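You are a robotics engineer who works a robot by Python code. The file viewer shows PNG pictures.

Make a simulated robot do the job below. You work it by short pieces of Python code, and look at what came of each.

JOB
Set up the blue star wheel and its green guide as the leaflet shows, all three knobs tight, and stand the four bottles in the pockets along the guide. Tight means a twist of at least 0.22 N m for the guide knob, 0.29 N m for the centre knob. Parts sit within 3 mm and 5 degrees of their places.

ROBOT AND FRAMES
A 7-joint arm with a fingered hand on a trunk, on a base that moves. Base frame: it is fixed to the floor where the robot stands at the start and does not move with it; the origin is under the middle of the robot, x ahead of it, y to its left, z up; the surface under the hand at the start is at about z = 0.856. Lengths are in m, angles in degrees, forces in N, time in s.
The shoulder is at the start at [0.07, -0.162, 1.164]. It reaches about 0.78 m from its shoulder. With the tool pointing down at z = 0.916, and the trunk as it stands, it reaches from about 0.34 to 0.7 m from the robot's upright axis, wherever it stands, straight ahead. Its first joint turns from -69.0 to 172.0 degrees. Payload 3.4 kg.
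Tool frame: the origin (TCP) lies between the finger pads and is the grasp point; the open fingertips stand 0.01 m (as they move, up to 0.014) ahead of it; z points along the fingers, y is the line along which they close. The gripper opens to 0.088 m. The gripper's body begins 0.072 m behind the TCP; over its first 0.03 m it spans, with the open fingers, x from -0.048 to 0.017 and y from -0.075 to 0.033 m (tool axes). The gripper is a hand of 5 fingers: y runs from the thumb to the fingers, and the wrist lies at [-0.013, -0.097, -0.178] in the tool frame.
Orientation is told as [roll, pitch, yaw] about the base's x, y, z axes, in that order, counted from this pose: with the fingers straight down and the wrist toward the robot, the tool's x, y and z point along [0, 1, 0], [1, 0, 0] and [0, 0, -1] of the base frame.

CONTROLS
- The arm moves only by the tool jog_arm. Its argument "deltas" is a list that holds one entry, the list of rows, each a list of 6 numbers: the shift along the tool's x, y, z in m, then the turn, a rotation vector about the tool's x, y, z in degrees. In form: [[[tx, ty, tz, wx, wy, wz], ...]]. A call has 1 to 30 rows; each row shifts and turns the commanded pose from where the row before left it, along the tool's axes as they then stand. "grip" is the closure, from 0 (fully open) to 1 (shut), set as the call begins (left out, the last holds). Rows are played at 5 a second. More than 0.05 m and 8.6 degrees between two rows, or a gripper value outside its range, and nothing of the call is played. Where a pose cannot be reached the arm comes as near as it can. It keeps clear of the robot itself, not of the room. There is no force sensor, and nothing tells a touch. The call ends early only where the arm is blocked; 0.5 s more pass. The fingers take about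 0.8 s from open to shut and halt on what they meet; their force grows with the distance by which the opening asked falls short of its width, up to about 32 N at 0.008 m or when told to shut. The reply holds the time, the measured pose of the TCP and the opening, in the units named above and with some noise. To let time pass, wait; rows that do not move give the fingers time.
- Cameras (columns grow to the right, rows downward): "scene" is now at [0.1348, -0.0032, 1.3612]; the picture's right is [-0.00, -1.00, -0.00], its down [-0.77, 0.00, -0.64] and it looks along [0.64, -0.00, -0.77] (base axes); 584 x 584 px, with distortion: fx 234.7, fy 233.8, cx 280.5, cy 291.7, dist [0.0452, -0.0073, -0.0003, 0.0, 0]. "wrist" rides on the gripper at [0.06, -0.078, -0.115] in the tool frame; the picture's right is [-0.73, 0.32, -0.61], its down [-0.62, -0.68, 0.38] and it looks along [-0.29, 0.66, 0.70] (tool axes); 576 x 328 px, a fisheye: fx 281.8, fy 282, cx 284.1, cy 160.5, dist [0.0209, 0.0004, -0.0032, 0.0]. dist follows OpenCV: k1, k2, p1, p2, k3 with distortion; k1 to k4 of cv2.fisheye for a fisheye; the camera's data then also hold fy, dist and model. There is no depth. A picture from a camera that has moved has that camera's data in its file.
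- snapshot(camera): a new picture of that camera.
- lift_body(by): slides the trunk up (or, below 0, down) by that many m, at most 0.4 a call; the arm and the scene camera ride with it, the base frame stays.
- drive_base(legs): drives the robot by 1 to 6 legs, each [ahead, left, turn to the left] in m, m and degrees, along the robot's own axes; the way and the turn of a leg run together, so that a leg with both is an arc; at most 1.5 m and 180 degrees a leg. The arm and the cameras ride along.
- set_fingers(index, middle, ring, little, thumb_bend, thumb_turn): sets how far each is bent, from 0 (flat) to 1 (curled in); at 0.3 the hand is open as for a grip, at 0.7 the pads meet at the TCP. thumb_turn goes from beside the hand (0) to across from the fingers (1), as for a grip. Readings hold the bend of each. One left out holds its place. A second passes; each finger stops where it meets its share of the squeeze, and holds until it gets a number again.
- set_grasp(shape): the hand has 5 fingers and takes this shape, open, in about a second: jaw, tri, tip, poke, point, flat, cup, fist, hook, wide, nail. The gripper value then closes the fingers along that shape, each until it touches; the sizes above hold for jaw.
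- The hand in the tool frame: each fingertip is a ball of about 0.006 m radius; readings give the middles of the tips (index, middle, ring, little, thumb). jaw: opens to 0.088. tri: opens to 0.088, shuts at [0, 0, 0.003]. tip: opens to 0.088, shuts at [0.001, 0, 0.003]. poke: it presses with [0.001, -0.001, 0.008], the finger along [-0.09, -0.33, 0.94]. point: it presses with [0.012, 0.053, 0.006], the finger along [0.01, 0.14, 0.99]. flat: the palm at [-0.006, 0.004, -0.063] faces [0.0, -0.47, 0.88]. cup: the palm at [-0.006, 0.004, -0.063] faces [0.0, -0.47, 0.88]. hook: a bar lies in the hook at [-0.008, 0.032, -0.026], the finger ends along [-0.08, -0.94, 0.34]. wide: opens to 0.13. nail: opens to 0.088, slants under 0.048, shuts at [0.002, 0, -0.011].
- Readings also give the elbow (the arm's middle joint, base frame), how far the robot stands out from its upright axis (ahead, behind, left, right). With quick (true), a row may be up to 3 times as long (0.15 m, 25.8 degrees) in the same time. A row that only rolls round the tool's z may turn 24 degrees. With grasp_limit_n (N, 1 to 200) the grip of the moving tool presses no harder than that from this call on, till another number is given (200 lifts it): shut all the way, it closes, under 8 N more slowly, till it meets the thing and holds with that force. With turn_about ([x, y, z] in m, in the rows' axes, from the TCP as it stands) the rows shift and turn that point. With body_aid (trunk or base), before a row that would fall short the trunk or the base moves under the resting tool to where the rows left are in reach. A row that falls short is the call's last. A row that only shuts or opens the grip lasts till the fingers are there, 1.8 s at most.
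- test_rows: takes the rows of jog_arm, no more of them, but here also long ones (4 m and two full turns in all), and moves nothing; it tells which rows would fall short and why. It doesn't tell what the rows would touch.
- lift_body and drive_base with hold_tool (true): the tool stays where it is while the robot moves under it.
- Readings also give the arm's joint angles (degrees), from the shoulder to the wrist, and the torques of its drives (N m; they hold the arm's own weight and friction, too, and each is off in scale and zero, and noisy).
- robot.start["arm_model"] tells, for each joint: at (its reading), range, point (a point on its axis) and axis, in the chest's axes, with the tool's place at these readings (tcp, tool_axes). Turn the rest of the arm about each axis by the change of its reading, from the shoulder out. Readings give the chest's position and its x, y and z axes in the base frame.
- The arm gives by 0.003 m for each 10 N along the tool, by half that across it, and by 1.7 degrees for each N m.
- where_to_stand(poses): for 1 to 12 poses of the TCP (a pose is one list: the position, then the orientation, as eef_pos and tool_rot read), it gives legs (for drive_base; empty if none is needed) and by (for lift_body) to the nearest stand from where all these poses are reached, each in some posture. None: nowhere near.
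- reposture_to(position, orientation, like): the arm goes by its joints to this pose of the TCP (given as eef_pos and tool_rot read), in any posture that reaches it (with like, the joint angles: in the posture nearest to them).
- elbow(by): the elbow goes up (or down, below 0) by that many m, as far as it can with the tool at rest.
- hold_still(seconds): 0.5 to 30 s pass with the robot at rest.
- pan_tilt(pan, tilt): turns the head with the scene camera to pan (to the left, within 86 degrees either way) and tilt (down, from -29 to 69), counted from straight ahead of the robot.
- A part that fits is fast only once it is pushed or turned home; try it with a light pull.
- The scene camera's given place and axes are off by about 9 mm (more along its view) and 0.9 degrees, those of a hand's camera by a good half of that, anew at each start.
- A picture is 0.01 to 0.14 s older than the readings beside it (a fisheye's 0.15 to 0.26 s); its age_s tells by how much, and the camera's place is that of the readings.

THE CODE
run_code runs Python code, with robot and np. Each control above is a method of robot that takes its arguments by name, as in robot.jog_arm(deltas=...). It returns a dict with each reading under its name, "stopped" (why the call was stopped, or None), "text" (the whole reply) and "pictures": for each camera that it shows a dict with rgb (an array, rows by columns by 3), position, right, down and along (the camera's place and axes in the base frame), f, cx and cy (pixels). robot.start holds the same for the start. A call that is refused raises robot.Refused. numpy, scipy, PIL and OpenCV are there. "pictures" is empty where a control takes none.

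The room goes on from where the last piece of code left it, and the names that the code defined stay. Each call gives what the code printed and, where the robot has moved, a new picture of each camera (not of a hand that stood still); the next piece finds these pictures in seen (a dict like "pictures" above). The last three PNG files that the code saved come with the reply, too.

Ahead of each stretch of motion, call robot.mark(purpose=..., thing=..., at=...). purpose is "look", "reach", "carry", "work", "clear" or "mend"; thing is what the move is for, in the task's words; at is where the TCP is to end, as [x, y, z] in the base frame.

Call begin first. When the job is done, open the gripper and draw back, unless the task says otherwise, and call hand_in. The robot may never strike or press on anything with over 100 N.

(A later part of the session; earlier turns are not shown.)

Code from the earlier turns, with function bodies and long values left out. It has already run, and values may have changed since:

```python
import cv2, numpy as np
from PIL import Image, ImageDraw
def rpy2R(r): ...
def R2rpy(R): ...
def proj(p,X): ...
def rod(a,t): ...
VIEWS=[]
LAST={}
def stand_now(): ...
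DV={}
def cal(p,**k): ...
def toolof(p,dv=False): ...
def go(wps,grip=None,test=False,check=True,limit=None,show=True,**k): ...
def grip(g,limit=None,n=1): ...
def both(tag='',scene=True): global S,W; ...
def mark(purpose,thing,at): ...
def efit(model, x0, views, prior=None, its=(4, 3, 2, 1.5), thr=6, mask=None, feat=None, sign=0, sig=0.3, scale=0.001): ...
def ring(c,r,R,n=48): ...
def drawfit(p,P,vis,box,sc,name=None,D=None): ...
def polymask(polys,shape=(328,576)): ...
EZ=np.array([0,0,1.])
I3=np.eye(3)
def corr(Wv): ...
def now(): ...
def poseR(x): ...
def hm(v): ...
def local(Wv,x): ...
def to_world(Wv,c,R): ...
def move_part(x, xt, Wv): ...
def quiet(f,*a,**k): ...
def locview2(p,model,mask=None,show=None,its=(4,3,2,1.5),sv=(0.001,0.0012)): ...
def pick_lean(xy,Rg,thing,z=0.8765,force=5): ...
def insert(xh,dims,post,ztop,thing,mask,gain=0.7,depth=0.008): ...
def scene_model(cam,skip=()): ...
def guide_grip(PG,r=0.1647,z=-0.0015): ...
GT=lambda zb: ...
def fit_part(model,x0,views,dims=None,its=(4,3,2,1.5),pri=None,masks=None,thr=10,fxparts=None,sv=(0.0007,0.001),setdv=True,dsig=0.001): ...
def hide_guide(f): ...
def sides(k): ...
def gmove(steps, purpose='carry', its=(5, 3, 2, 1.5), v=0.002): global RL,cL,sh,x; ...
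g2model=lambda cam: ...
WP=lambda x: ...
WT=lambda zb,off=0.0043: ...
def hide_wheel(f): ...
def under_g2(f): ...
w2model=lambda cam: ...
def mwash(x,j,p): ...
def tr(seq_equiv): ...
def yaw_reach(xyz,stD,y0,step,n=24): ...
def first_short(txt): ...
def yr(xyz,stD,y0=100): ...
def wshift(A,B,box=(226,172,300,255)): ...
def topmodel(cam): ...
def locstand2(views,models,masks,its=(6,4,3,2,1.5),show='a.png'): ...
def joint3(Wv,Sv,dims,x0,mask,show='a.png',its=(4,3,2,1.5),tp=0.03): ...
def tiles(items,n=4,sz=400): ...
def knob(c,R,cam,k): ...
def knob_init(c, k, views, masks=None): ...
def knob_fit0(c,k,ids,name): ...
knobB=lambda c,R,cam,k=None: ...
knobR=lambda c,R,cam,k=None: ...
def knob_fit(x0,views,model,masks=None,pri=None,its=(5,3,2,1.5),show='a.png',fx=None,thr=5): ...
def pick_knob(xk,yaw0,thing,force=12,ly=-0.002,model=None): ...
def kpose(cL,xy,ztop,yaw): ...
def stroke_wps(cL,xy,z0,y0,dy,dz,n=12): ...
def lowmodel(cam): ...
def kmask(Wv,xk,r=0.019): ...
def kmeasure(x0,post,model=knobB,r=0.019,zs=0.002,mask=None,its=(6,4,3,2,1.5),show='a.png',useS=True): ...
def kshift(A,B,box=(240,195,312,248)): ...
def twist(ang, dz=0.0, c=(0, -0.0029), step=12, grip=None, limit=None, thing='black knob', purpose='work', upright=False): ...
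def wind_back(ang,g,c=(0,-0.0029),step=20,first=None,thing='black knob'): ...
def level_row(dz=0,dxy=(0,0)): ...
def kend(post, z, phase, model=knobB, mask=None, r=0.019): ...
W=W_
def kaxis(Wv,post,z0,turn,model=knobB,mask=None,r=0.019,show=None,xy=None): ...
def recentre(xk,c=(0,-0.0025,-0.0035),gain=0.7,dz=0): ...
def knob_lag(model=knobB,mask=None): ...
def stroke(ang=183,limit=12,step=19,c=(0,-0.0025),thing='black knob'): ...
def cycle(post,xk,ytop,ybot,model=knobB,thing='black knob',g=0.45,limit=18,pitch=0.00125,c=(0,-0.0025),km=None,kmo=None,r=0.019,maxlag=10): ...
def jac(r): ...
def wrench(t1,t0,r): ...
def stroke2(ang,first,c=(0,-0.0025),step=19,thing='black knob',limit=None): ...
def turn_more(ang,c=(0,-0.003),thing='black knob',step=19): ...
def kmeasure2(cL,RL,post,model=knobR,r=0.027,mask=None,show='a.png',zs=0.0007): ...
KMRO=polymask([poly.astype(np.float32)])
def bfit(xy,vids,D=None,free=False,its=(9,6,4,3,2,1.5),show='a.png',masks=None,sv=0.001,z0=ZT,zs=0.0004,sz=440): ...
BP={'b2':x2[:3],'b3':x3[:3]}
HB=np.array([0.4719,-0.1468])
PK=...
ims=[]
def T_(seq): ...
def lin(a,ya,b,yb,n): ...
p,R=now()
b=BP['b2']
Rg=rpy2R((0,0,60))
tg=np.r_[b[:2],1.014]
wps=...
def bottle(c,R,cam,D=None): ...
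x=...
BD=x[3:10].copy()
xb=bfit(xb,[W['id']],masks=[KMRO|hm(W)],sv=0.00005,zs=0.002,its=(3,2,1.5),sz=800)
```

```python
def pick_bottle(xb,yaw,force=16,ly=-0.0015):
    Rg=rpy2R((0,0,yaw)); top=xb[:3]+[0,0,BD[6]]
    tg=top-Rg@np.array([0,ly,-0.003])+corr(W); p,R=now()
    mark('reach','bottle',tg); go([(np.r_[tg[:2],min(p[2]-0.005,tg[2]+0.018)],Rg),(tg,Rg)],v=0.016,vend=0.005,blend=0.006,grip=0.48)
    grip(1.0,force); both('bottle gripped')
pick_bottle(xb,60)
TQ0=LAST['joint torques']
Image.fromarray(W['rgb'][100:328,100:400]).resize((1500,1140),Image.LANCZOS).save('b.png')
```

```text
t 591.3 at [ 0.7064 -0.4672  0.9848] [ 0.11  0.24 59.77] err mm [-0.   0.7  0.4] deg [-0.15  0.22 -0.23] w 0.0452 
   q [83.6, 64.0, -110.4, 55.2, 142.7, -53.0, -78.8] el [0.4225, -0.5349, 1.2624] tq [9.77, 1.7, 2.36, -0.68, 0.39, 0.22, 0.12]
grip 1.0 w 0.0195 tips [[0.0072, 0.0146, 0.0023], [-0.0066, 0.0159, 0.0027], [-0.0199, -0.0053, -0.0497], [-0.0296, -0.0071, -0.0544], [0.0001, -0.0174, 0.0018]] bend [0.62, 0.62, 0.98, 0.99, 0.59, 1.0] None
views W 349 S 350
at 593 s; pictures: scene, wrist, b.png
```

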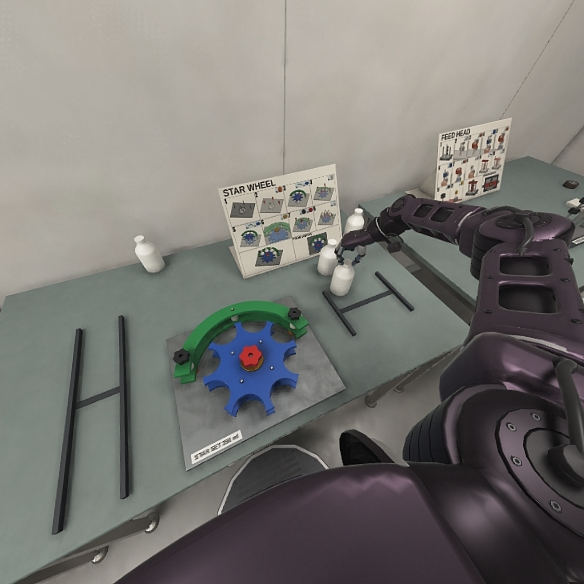

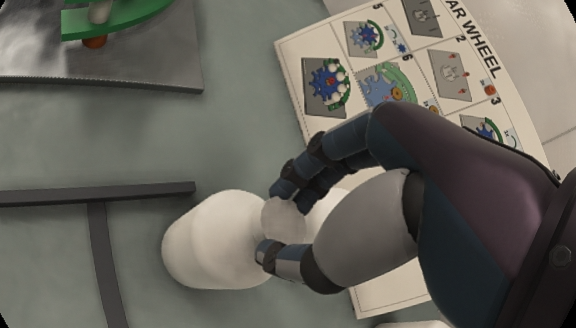

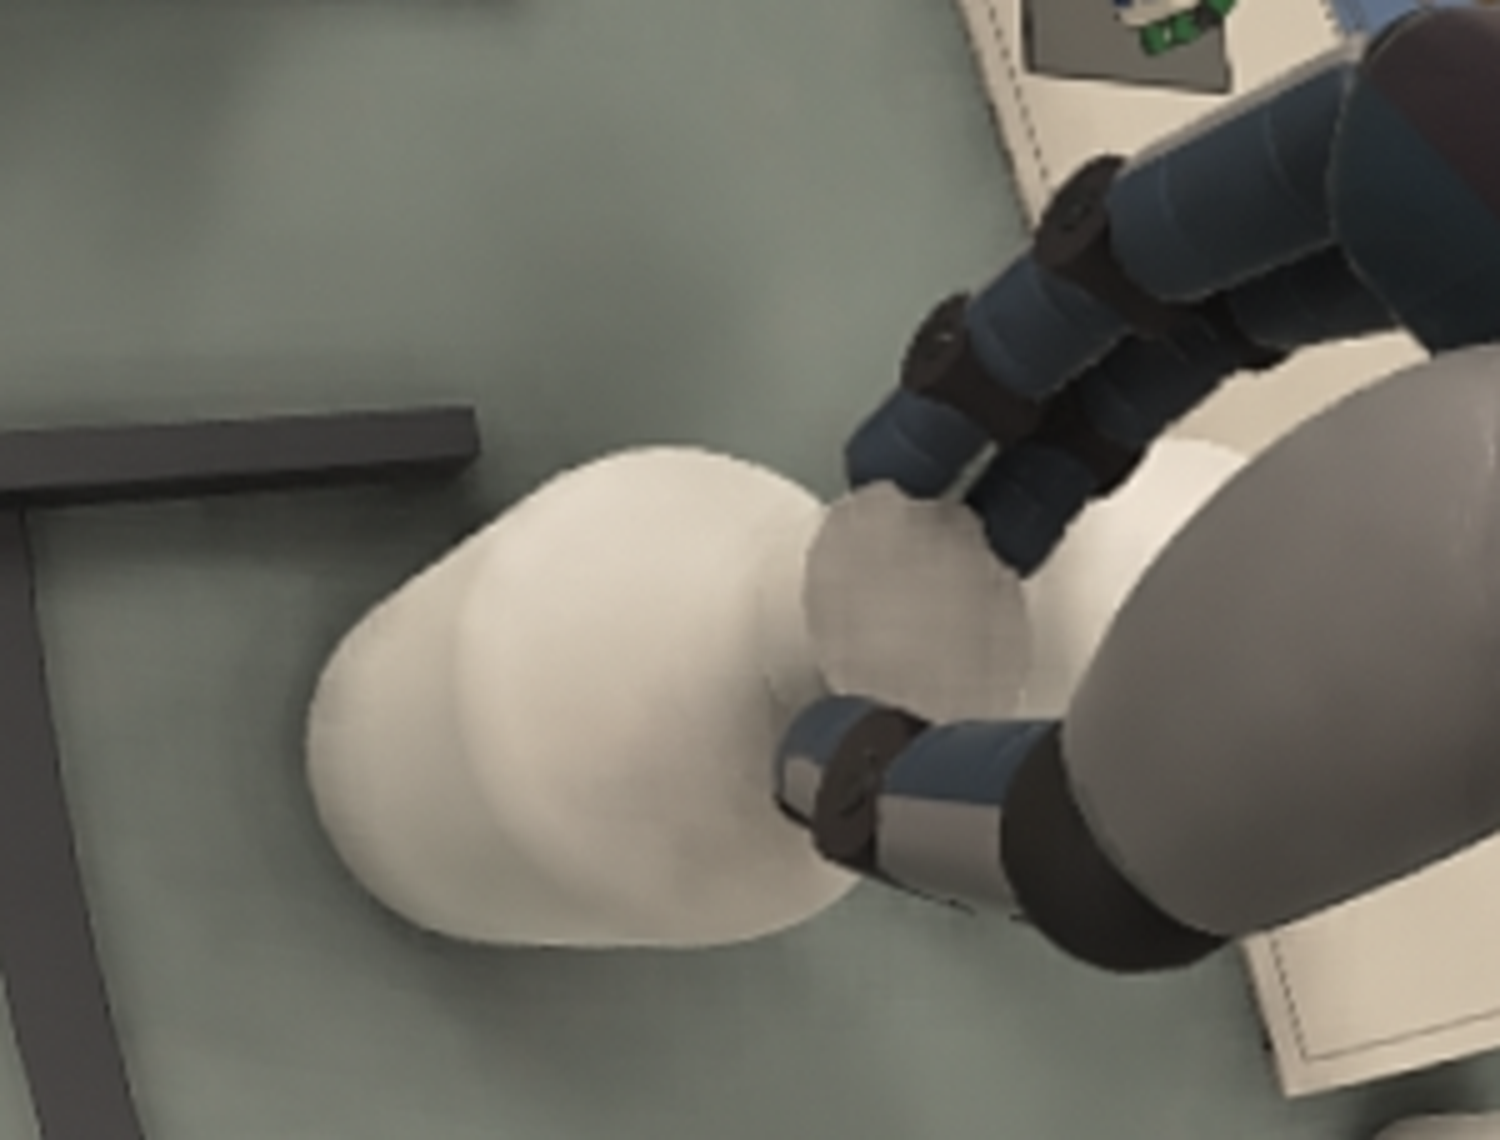

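```python
poly=np.array([(760,760),(790,690),(880,680),(930,705),(1050,705),(1100,610),(1200,470),(1350,375),(1500,330),(2400,330),(2400,1140),(1000,1140),(980,930),(840,890),(765,820)])/5+[100,100]
poly2=np.array([(830,450),(880,370),(950,280),(1100,130),(1400,0),(2400,0),(2400,400),(1200,430),(1090,520),(1035,595),(975,545),(930,515),(850,510)])/5+[100,100]
KMB=polymask([poly.astype(np.float32),poly2.astype(np.float32)])
def bhand(cB,RB,show='a.png',its=(6,4,3,2,1.5)):
    # bottle in the hand, from the hand camera alone; returns base middle and axes in the tool frame
    dv=DV.get(W['id']); DV[W['id']]=np.zeros(6); x0=to_world(W,cB,RB); t,Rt=toolof(W,True); q=cal(W); top0=cB+RB@[0,0,BD[6]]
    def m(x,j,p): return bottle(x[:3],poseR(np.r_[x,0]),p['position'])
    def pri(x): 
        top=Rt.T@(x[:3]+poseR(np.r_[x,0])@[0,0,BD[6]]-t); return np.r_[(top-top0)/[0.001,0.001,0.002],x[3:5]/0.05]
    x,info=efit(m,x0[:5],[q],prior=pri,its=its,thr=5,mask=[KMB],sig=0.4)
    x=np.r_[x,0]; c,Rl=local(W,x); top=c+Rl@[0,0,BD[6]]
    print('in hand base',c,'top',top,'tilt',np.degrees(x[3:5]).round(2),'n',info['n'],'med %.2f inl %.2f'%(info['med'],info['inl']),'sd',(info['sd'][:3]*1000).round(2))
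    if show: P,T,v=m(x[:5],0,q); drawfit(q,P,v,(140,160,330,310),6,show,D=info['D'][0])
    if dv is not None: DV[W['id']]=dv
    return c,Rl
cB,RB=local(W,np.r_[xb[:3],0,0,0]); cB,RB=bhand(cB,RB,None)
p,R=now(); mark('carry','bottle',np.r_[PK[2],0.994]); go([(p+[0,0,0.02],R)],v=0.01,vend=0.005)
both('bottle lifted'); cB,RB=bhand(cB,RB); print(np.array(LAST['joint torques'])-TQ0)
```

```text
in hand base [-0.0007 -0.0004  0.1315] top [-0.     -0.0016 -0.0021] tilt [ 0.12 -0.25] n 55 med 0.14 inl 0.93 sd [0.13 0.12 0.37]
t 594.2 at [ 0.7064 -0.4683  1.0048] [ 0.05  0.25 59.73] err mm [-0.  -1.   0.1] deg [-0.01 -0.07 -0.02] w 0.0181 
   q [86.8, 65.4, -110.4, 57.5, 140.0, -54.4, -75.8] el [0.42, -0.5372, 1.2698] tq [9.27, 0.49, 2.65, -0.36, 0.46, 0.22, 0.12]
views W 351 S 352
in hand base [-0.001  -0.0007  0.1324] top [-0.0003 -0.0013 -0.0012] tilt [-0.11 -0.21] n 51 med 0.14 inl 1.00 sd [0.12 0.12 0.33]
[-0.28 -0.74  0.23  0.39 -0.01  0.05  0.01]
at 594 s; pictures: scene, wrist, a.png
```

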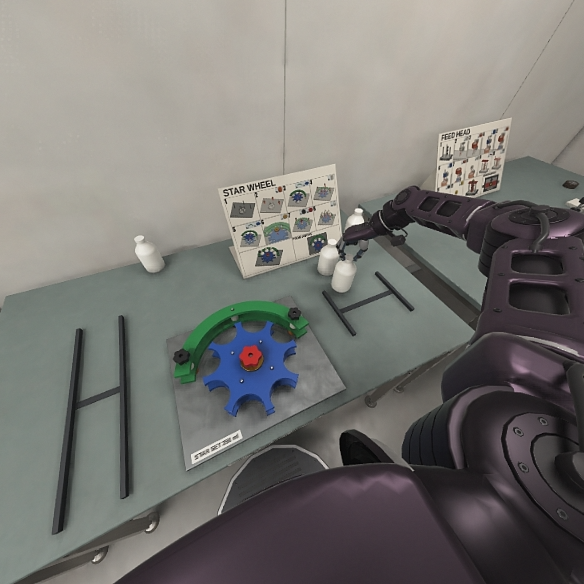

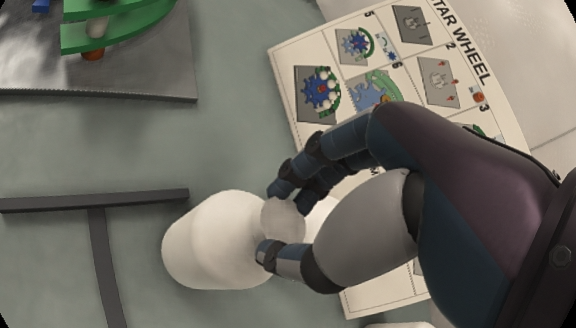

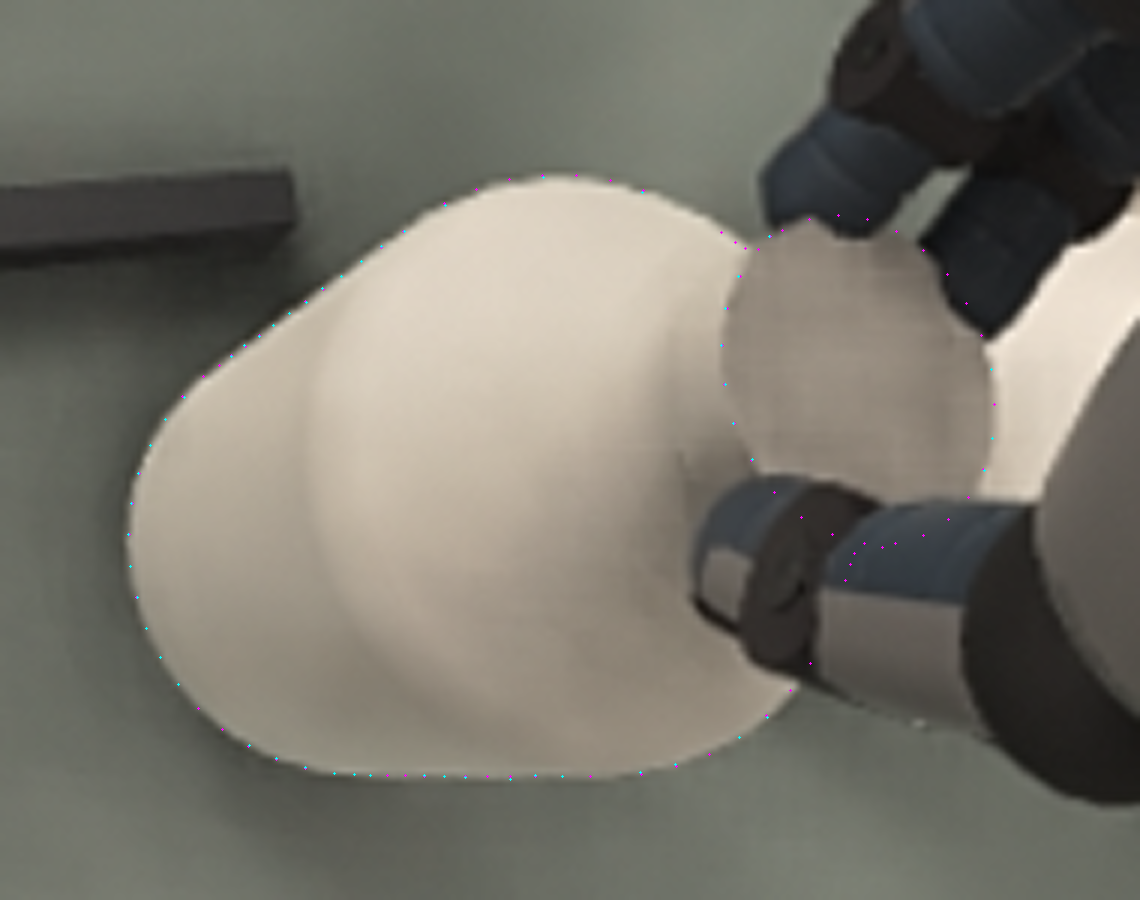

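```python
a=VIEWS[349]['rgb'][180:260,240:330]; b_=W['rgb'][180:260,240:330]
Image.fromarray(np.hstack([a,b_])).resize((1800,800),Image.LANCZOS).save('a.png')
def bpose(cB,RB,xy,z,yaw):
    # tool pose that puts the bottle's base middle at xy,z with the bottle upright
    R=rpy2R((0,0,yaw)); ax=R@RB@EZ; R=rod(np.cross(ax,EZ)/max(1e-9,np.linalg.norm(np.cross(ax,EZ))),np.arcsin(np.linalg.norm(np.cross(ax,EZ))))@R
    return np.r_[xy,z]-R@cB,R
p,R=now(); tg,Rg=bpose(cB,RB,PK[2],0.955,90); print(tg,R2rpy(Rg))
wps=[(p+[-0.005,0.0,0.05],R),(np.array([0.675,-0.42,1.118]),rpy2R((0,0,65))),(np.array([0.60,-0.22,1.122]),rpy2R((0,0,80))),(tg+[0,0,0.03],Rg),(tg,Rg)]
go(wps,test=True); NOW0=now(); print(T_(wps+[(tg-[0,0,0.093],Rg)]))
```

```text
[ 0.5609 -0.081   1.0874] [ 0.2837  0.2584 90.0006]
16 rows: every row is in reach
every row is in reach
at 594 s; pictures: scene, wrist, a.png
```

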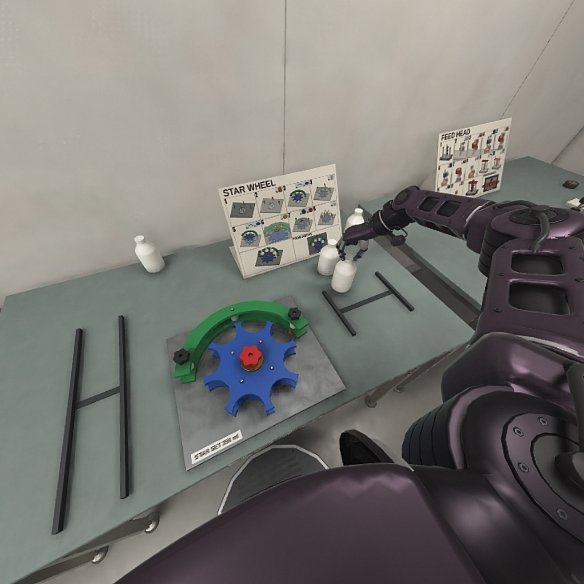

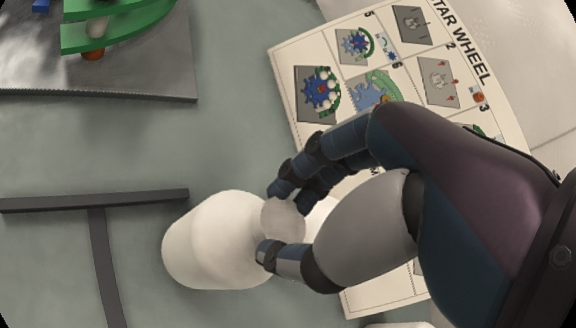

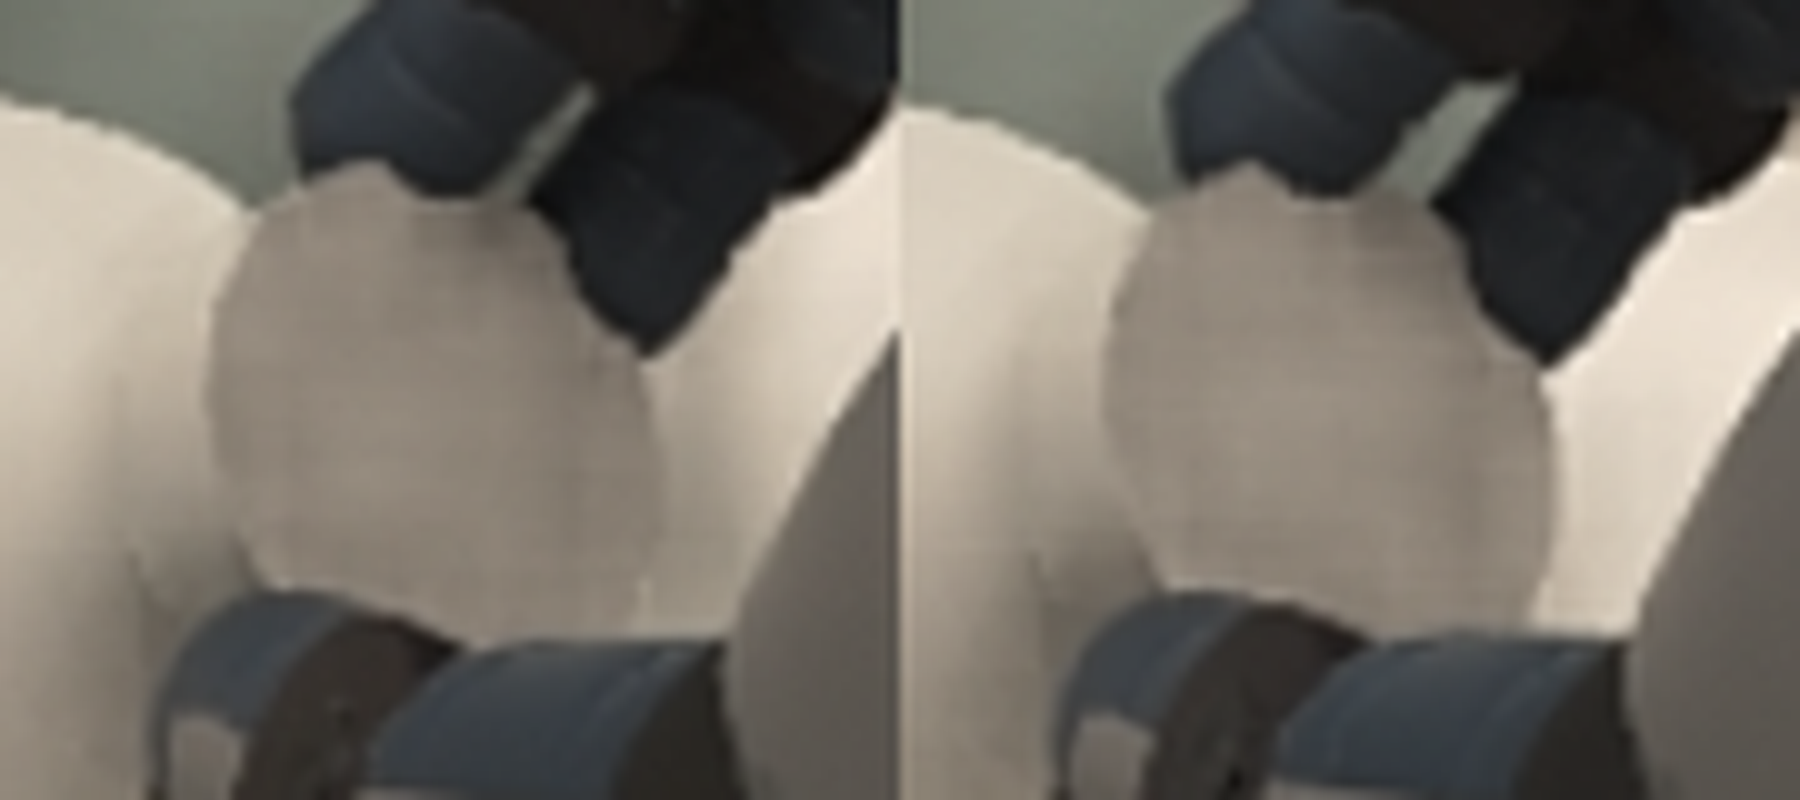

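```python
mark('carry','bottle',tg); go(wps,v=0.035)
both('b2 over pocket')
def bmask(Wv,x,grow=0.003):
    q=cal(Wv); R=poseR(x); P=np.vstack([ring(x[:3]+R@EZ*h,r+grow,R)[0] for h,r in ((0,BD[0]),(BD[1],BD[0]),(BD[6],BD[4]))]); return polymask([cv2.convexHull(proj(q,P).astype(np.float32))[:,0]])
PLACED=[]
def bmeasure(cB,RB,k,show='b.png'):
    c,Rl=bhand(cB,RB,None); DV[W['id']]=np.zeros(6); x=to_world(W,c,Rl); km=bmask(W,x)
    for xp in PLACED: km=km|bmask(W,np.r_[xp[:3],0,0,0],0.004)
    locview2(W,lowmodel,km,None,(8,5,3,2,1.5),(0.002,0.002)); x=to_world(W,c,Rl); ax=poseR(x)@EZ
    print('base off mm',((x[:2]-PK[k])*1000).round(1),'z %.4f'%x[2],'top off',((x[:2]+ax[:2]*BD[6]-PK[k])*1000).round(1))
    if show:
        q=cal(W); P,T,v=lowmodel(q['position']); P2,T2,v2=bottle(x[:3],poseR(x),q['position']); drawfit(q,np.vstack([P,P2]),np.r_[v,v2],(0,60,360,328),4,show)
    return x,c,Rl
xB,cB,RB=bmeasure(cB,RB,2)
def bscene(x,show='a.png'):
    quiet(locview2,S,topmodel,None,None,(4,3,2,1.5),(0.001,0.0015)); q=cal(S)
    def m(y,j,p): return bottle(x[:3]+np.r_[y[:2],0],poseR(x),p['position'])
    y,info=efit(m,np.zeros(2),[q],prior=lambda y:y/0.003,its=(3,2,1.5),thr=6,sig=0.4)
    print('scene says shift',(y*1000).round(1),'sd',(info['sd']*1000).round(2),info['n'],round(info['med'],2))
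    if show: P,T,v=m(np.zeros(2),0,q); c=proj(q,x[:3])[0].round(); drawfit(q,P,v,(c[0]-50,c[1]-65,c[0]+50,c[1]+35),9,show)
bscene(xB)
```

```text
t 598.3 at [ 0.5611 -0.0787  1.0878] [ 0.39  0.35 90.16] err mm [0.2 2.3 0.4] deg [-0.09  0.11  0.16] w 0.0178 
   q [104.5, 37.3, -113.6, 107.8, 107.9, -37.1, -17.3] el [0.5011, -0.4171, 1.3443] tq [10.7, -0.27, 3.24, -0.7, 0.09, 0.62, 0.03]
views W 353 S 354
in hand base [-0.0018 -0.0026  0.1318] top [-0.     -0.0012 -0.0018] tilt [-0.96 -0.37] n 56 med 0.15 inl 0.95 sd [0.11 0.13 0.33]
loc 353 [-2.23  0.18  2.14 -0.25 -0.31  0.12] 132 0.16 0.91 [0.78 0.68 0.26]
base off mm [-0.2 -0.6] z 0.9581 top off [-1.8  2.2]
scene says shift [-0.4 -0.8] sd [0.25 0.21] 64 0.19
at 598 s; pictures: scene, wrist, b.png, a.png
```

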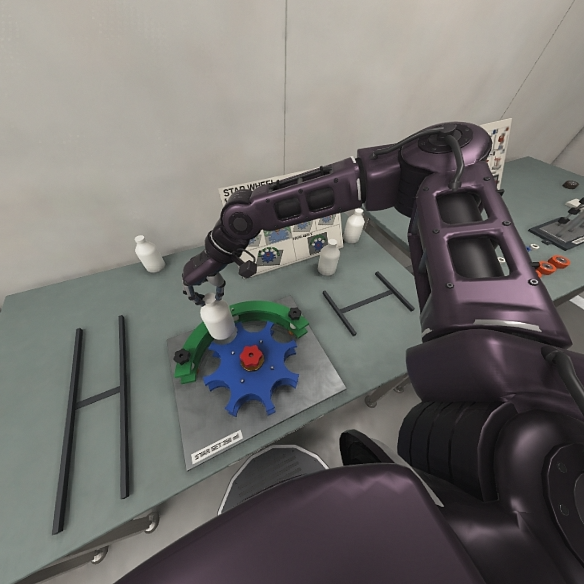

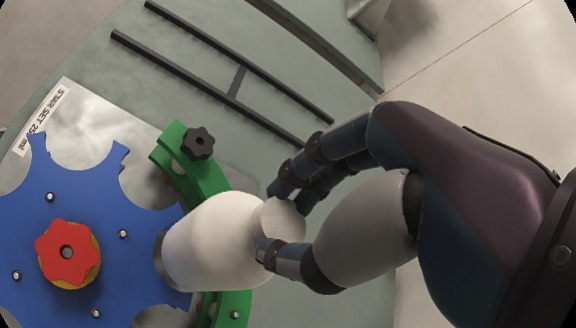

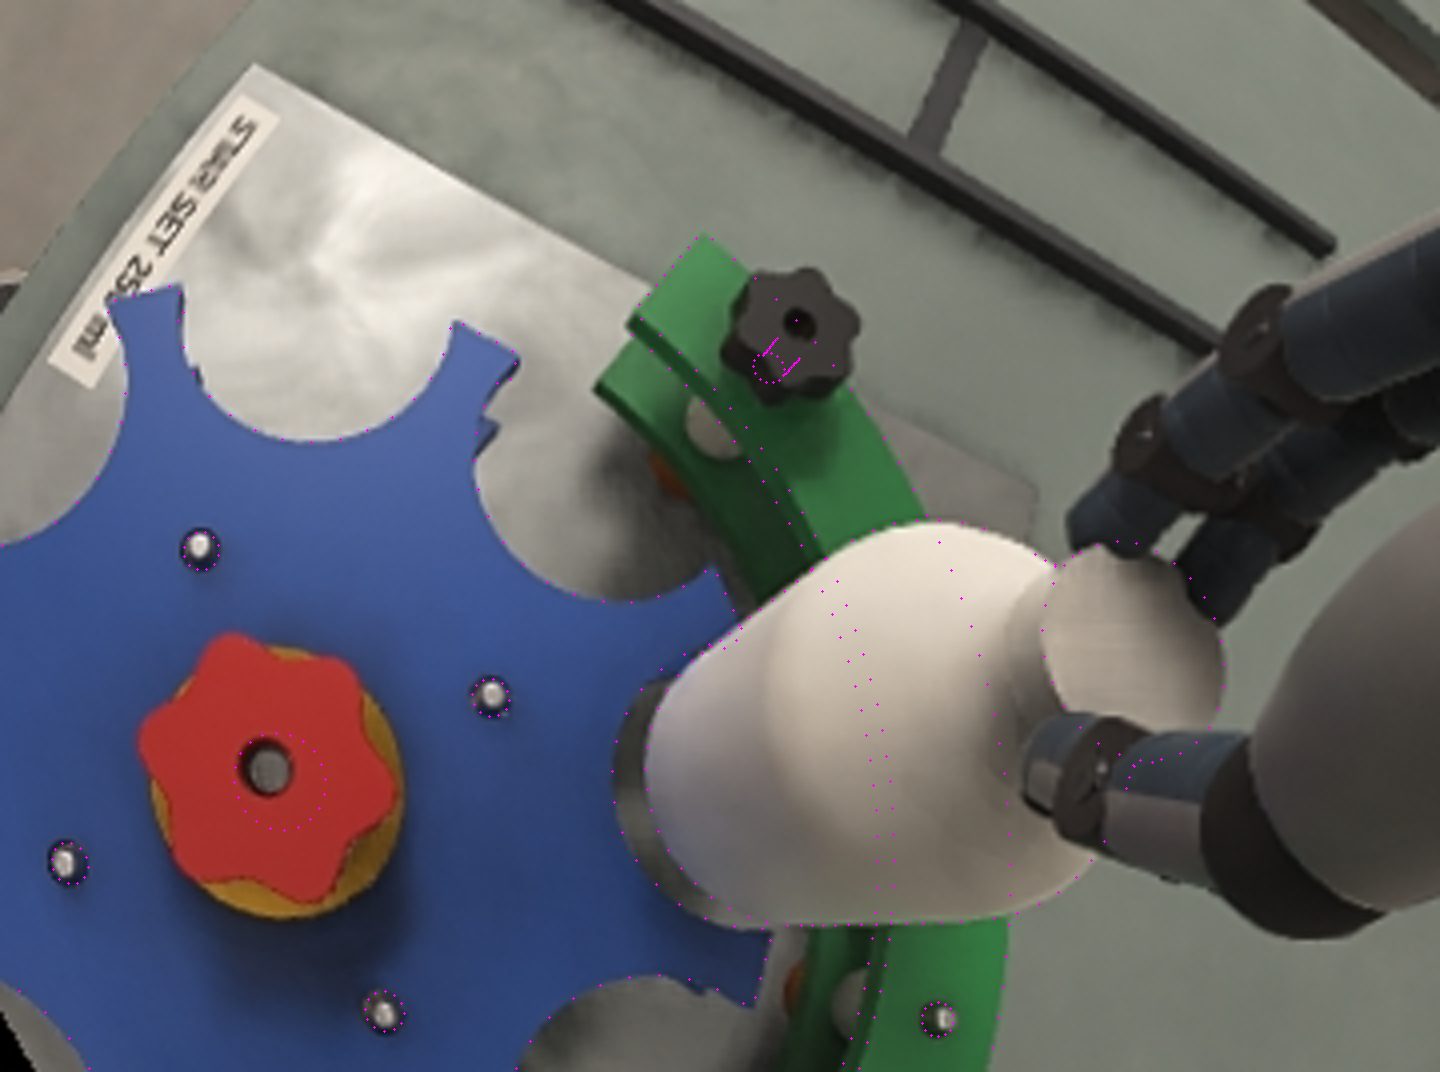

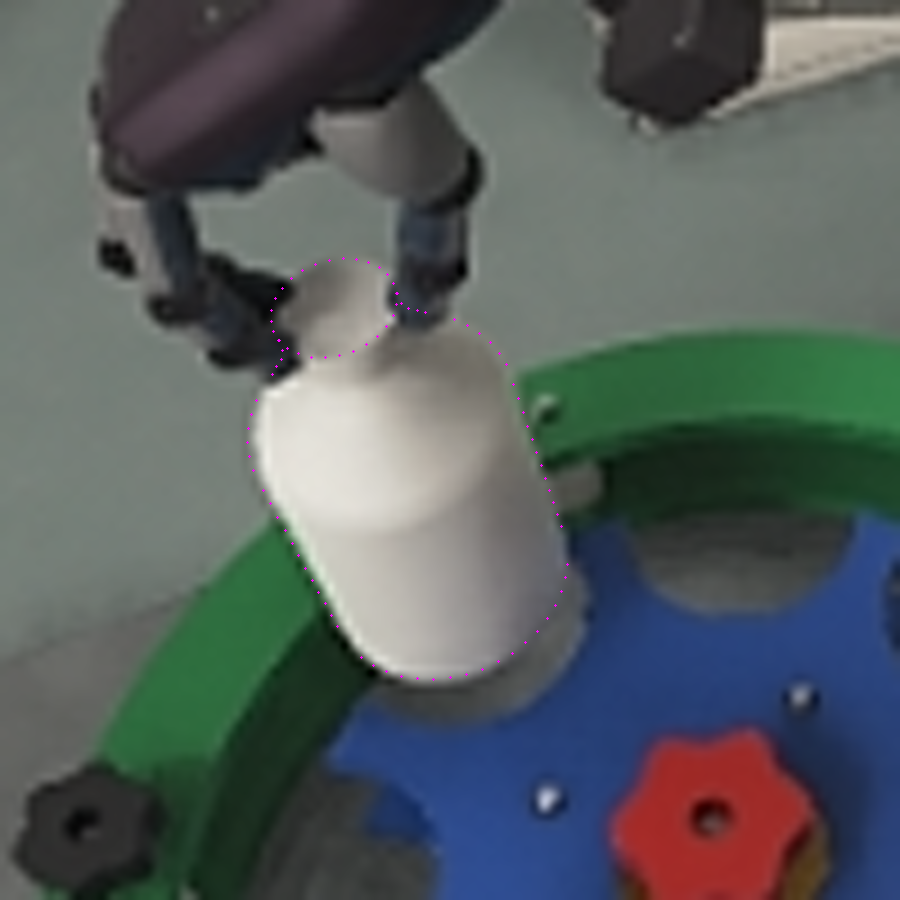

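```python
x1=xB.copy(); x1[:2]+=[-0.0002,-0.0004]
a,Ra=move_part(x1,np.r_[PK[2],0.949,0,0,x1[5]],W); b,Rb=move_part(x1,np.r_[PK[2],0.915,0,0,x1[5]],W)
mark('carry','bottle',b-[0,0,0.051]); go([(a,Ra),(b,Rb)],v=0.008,vend=0.005,blend=0.002)
both('b2 in pocket'); xB,cB,RB=bmeasure(cB,RB,2)
```

```text
t 600.0 at [ 0.5625 -0.0806  1.0457] [ 0.89 -1.08 90.23] err mm [-0.6 -0.2  1. ] deg [ 0.22 -0.18  0.07] w 0.0159 
   q [100.2, 37.1, -116.3, 106.4, 106.3, -31.9, -20.0] el [0.5005, -0.4092, 1.3182] tq [11.02, -0.96, 3.21, -0.3, 0.04, 0.58, 0.15]
views W 355 S 356
in hand base [-0.0018 -0.0034  0.1307] top [-0.0006 -0.003  -0.0029] tilt [0.89 0.38] n 29 med 0.08 inl 0.86 sd [0.15 0.23 0.4 ]
loc 355 [-2.72  1.3   3.17 -0.28 -0.48  0.03] 113 0.17 0.94 [0.58 0.52 0.24]
base off mm [0.4 0.8] z 0.9182 top off [ 0.1 -0.6]
at 600 s; pictures: scene, wrist, b.png
```

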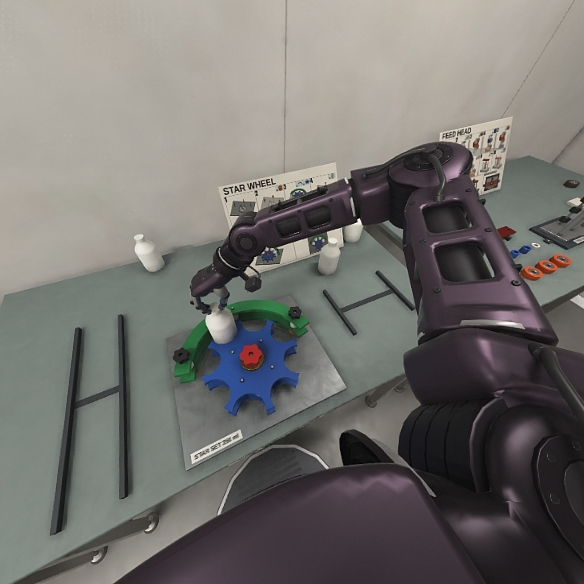

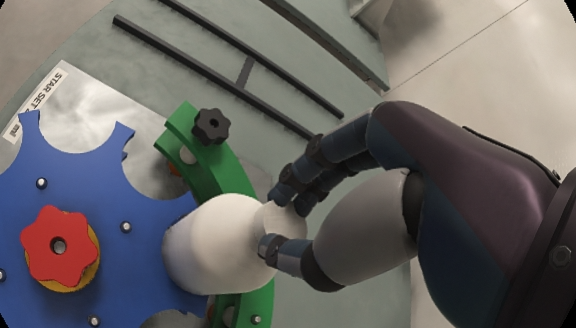

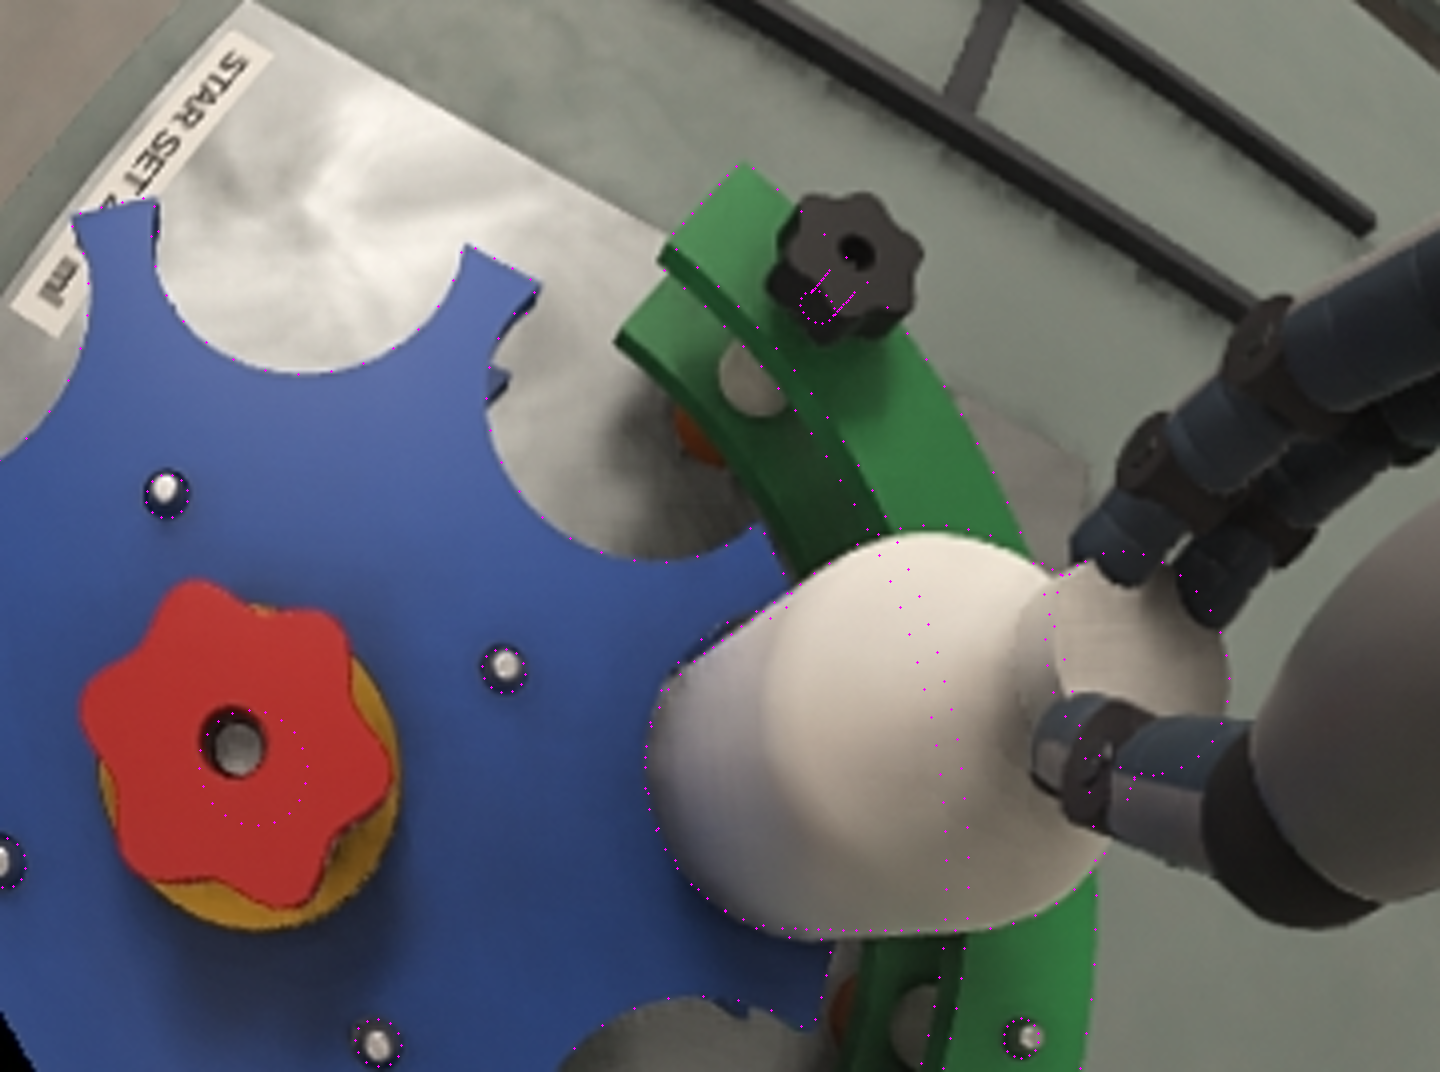

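```python
print(LAST['fingertips'],VIEWS[353]['r'].get('fingertips'))
Image.fromarray(np.hstack([VIEWS[353]['rgb'][170:300,150:330],W['rgb'][170:300,150:330]])).resize((1800,650),Image.LANCZOS).save('a.png')
quiet(locview2,S,topmodel,None,None,(4,3,2,1.5),(0.001,0.0015))
views=[cal(W),cal(S)]
def m(x,j,p):
    P,T,v=bottle(x[:3],poseR(np.r_[x,0]),p['position']); return P,T,v&(P[:,2]>0.943)
x,info=efit(m,xB[:5],views,prior=lambda x:np.r_[(x[:2]-PK[2])/0.002,x[3:5]/0.03],its=(5,4,3,2,1.5),thr=5,mask=[KMB,None],sig=0.4)
print(x,info['n'],info['med'],info['sd']); c,Rl=local(W,np.r_[x,0]); print(c,c+Rl@[0,0,BD[6]])
P,T,v=m(x,0,views[0]); i1=drawfit(views[0],P,v,(150,170,330,300),5,None); P,T,v=m(x,1,views[1]); i2=drawfit(views[1],P,v,(180,285,270,350),10,None); Image.fromarray(np.hstack([i1,i2])).save('b.png')
```

```text
[[0.0064, 0.0109, 0.003], [-0.0087, 0.0139, 0.0026], [-0.0219, -0.0032, -0.0556], [-0.0309, -0.0053, -0.0595], [-0.0008, -0.0155, 0.0019]] [[0.0092, 0.0144, 0.0044], [-0.0087, 0.0158, 0.0032], [-0.021, -0.0036, -0.0551], [-0.0309, -0.0053, -0.0595], [0.0001, -0.0174, 0.0018]]
[ 0.5599 -0.0854  0.9167 -0.0327  0.019 ] 80 0.2187408845724657 [0.0002 0.0003 0.0003 0.0033 0.0028]
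[-0.0001 -0.0074  0.1322] [-0.0017 -0.0012 -0.0013]
at 600 s; pictures: a.png, b.png
```

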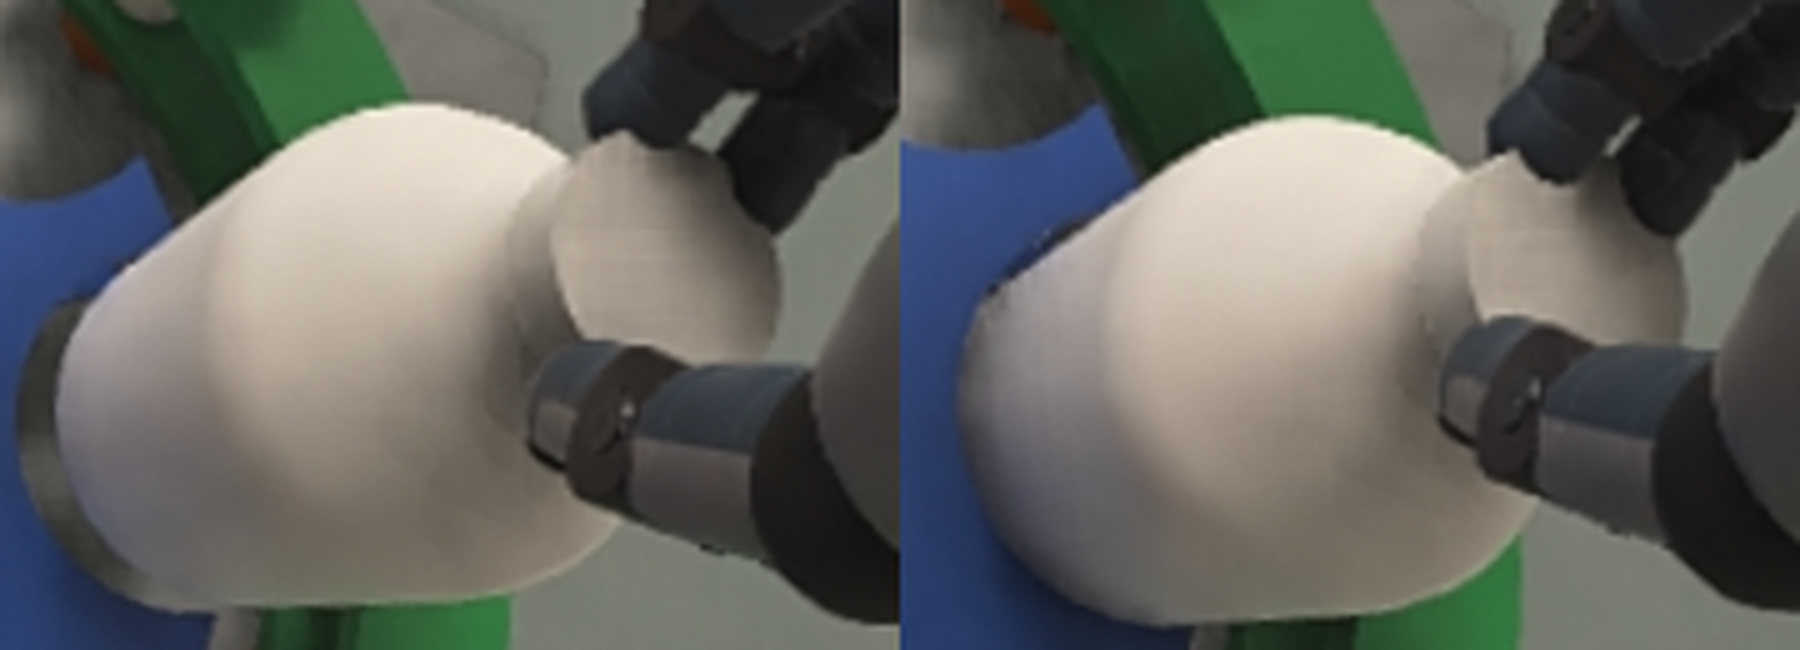

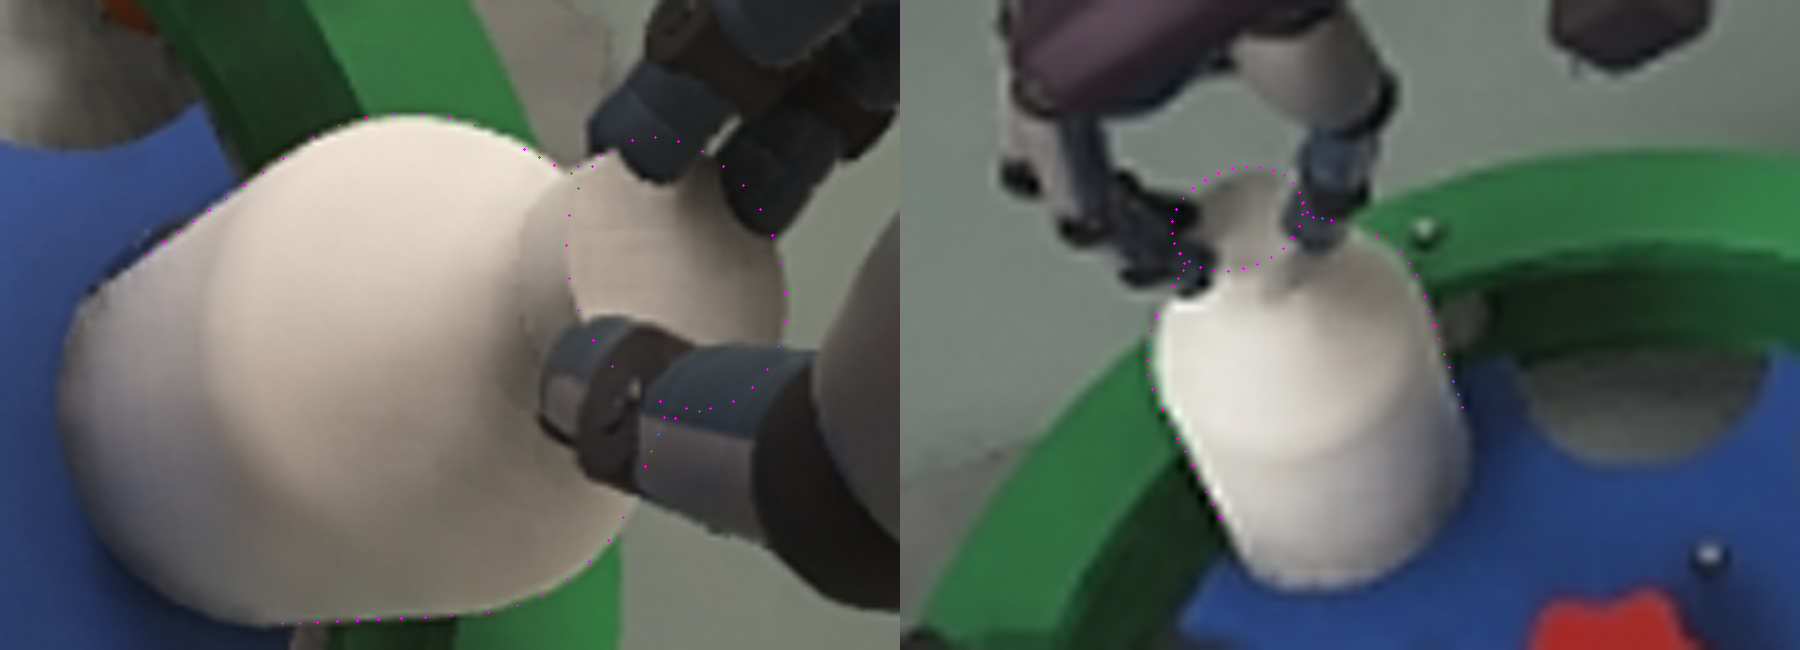

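```python
def bfit2(x0,k,zmin=0.943,show='b.png',useS=True):
    DV[W['id']]=np.zeros(6); km=bmask(W,x0,0.005)
    for xp in PLACED: km=km|bmask(W,np.r_[xp[:3],0,0,0],0.004)
    quiet(locview2,W,lowmodel,km,None,(8,5,3,2,1.5),(0.002,0.002))
    ks=None
    quiet(locview2,S,topmodel,None,None,(4,3,2,1.5),(0.001,0.0015)); views=[cal(W),cal(S)] if useS else [cal(W)]
    t,Rt=toolof(W,True)
    def m(x,j,p):
        P,T,v=bottle(x[:3],poseR(np.r_[x,0]),p['position']); return P,T,v&(P[:,2]>zmin)
    x=x0[:5].copy()
    x,info=efit(m,x,views,prior=lambda x:np.r_[(x[:2]-PK[k])/0.003,x[3:5]/0.03],its=(6,4,3,2,1.5),thr=5,mask=[KMB,None],sig=0.4)
    x=np.r_[x,0]; c,Rl=local(W,x); ax=poseR(x)@EZ
    print('base off',((x[:2]-PK[k])*1000).round(1),'z %.4f'%x[2],'top off',((x[:2]+ax[:2]*BD[6]-PK[k])*1000).round(1),'tilt',np.degrees(x[3:5]).round(2),'top in hand',c+Rl@[0,0,BD[6]],'n',info['n'],'med %.2f'%info['med'],'sd',(info['sd'][:3]*1000).round(2))
    if show:
        P,T,v=m(x[:5],0,views[0]); ims=[drawfit(views[0],P,v,(150,170,330,300),5,None)]
        if useS: c0=proj(views[1],x[:3]+[0,0,0.08])[0].round(); P,T,v=m(x[:5],1,views[1]); ims.append(drawfit(views[1],P,v,(c0[0]-45,c0[1]-33,c0[0]+45,c0[1]+32),10,None))
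        Image.fromarray(np.hstack(ims)).save(show)
    return x,c,Rl
x1=np.r_[x,0]; x1[:2]=PK[2]+(x1[:2]-PK[2])*0.8; x1[3:5]*=0.8
cB,RB=local(W,np.r_[x,0])
a,Ra=move_part(x1,np.r_[PK[2],0.905,0,0,0],W); b,Rb=move_part(x1,np.r_[PK[2],0.880,0,0,0],W)
mark('carry','bottle',b-[0,0,0.016]); go([(a,Ra),(b,Rb)],v=0.009,vend=0.005,blend=0.002)
both('b2 lower'); xB,cB,RB=bfit2(to_world(W,cB,RB),2); print(LAST['fingertips'])
```

```text
t 601.5 at [ 0.5607 -0.0812  1.0086] [ 0.09 -2.48 90.12] err mm [-0.9  0.4 -0.5] deg [-0.09  0.08 -0.13] w 0.0151 
   q [95.3, 37.1, -117.9, 105.7, 101.2, -26.8, -19.8] el [0.506, -0.4087, 1.2951] tq [11.36, -0.46, 3.09, 0.19, -0.01, 0.56, 0.15]
views W 357 S 358
base off [ 0.1 -2.5] z 0.8803 top off [-0.1  0.2] tilt [-1.14 -0.11] top in hand [-0.0023 -0.0008 -0.001 ] n 59 med 0.23 sd [0.46 0.44 0.32]
[[0.007, 0.0095, 0.0031], [-0.0064, 0.015, 0.0041], [-0.0219, -0.0032, -0.0556], [-0.0309, -0.0053, -0.0595], [-0.0008, -0.0155, 0.0019]]
at 602 s; pictures: scene, wrist, b.png
```

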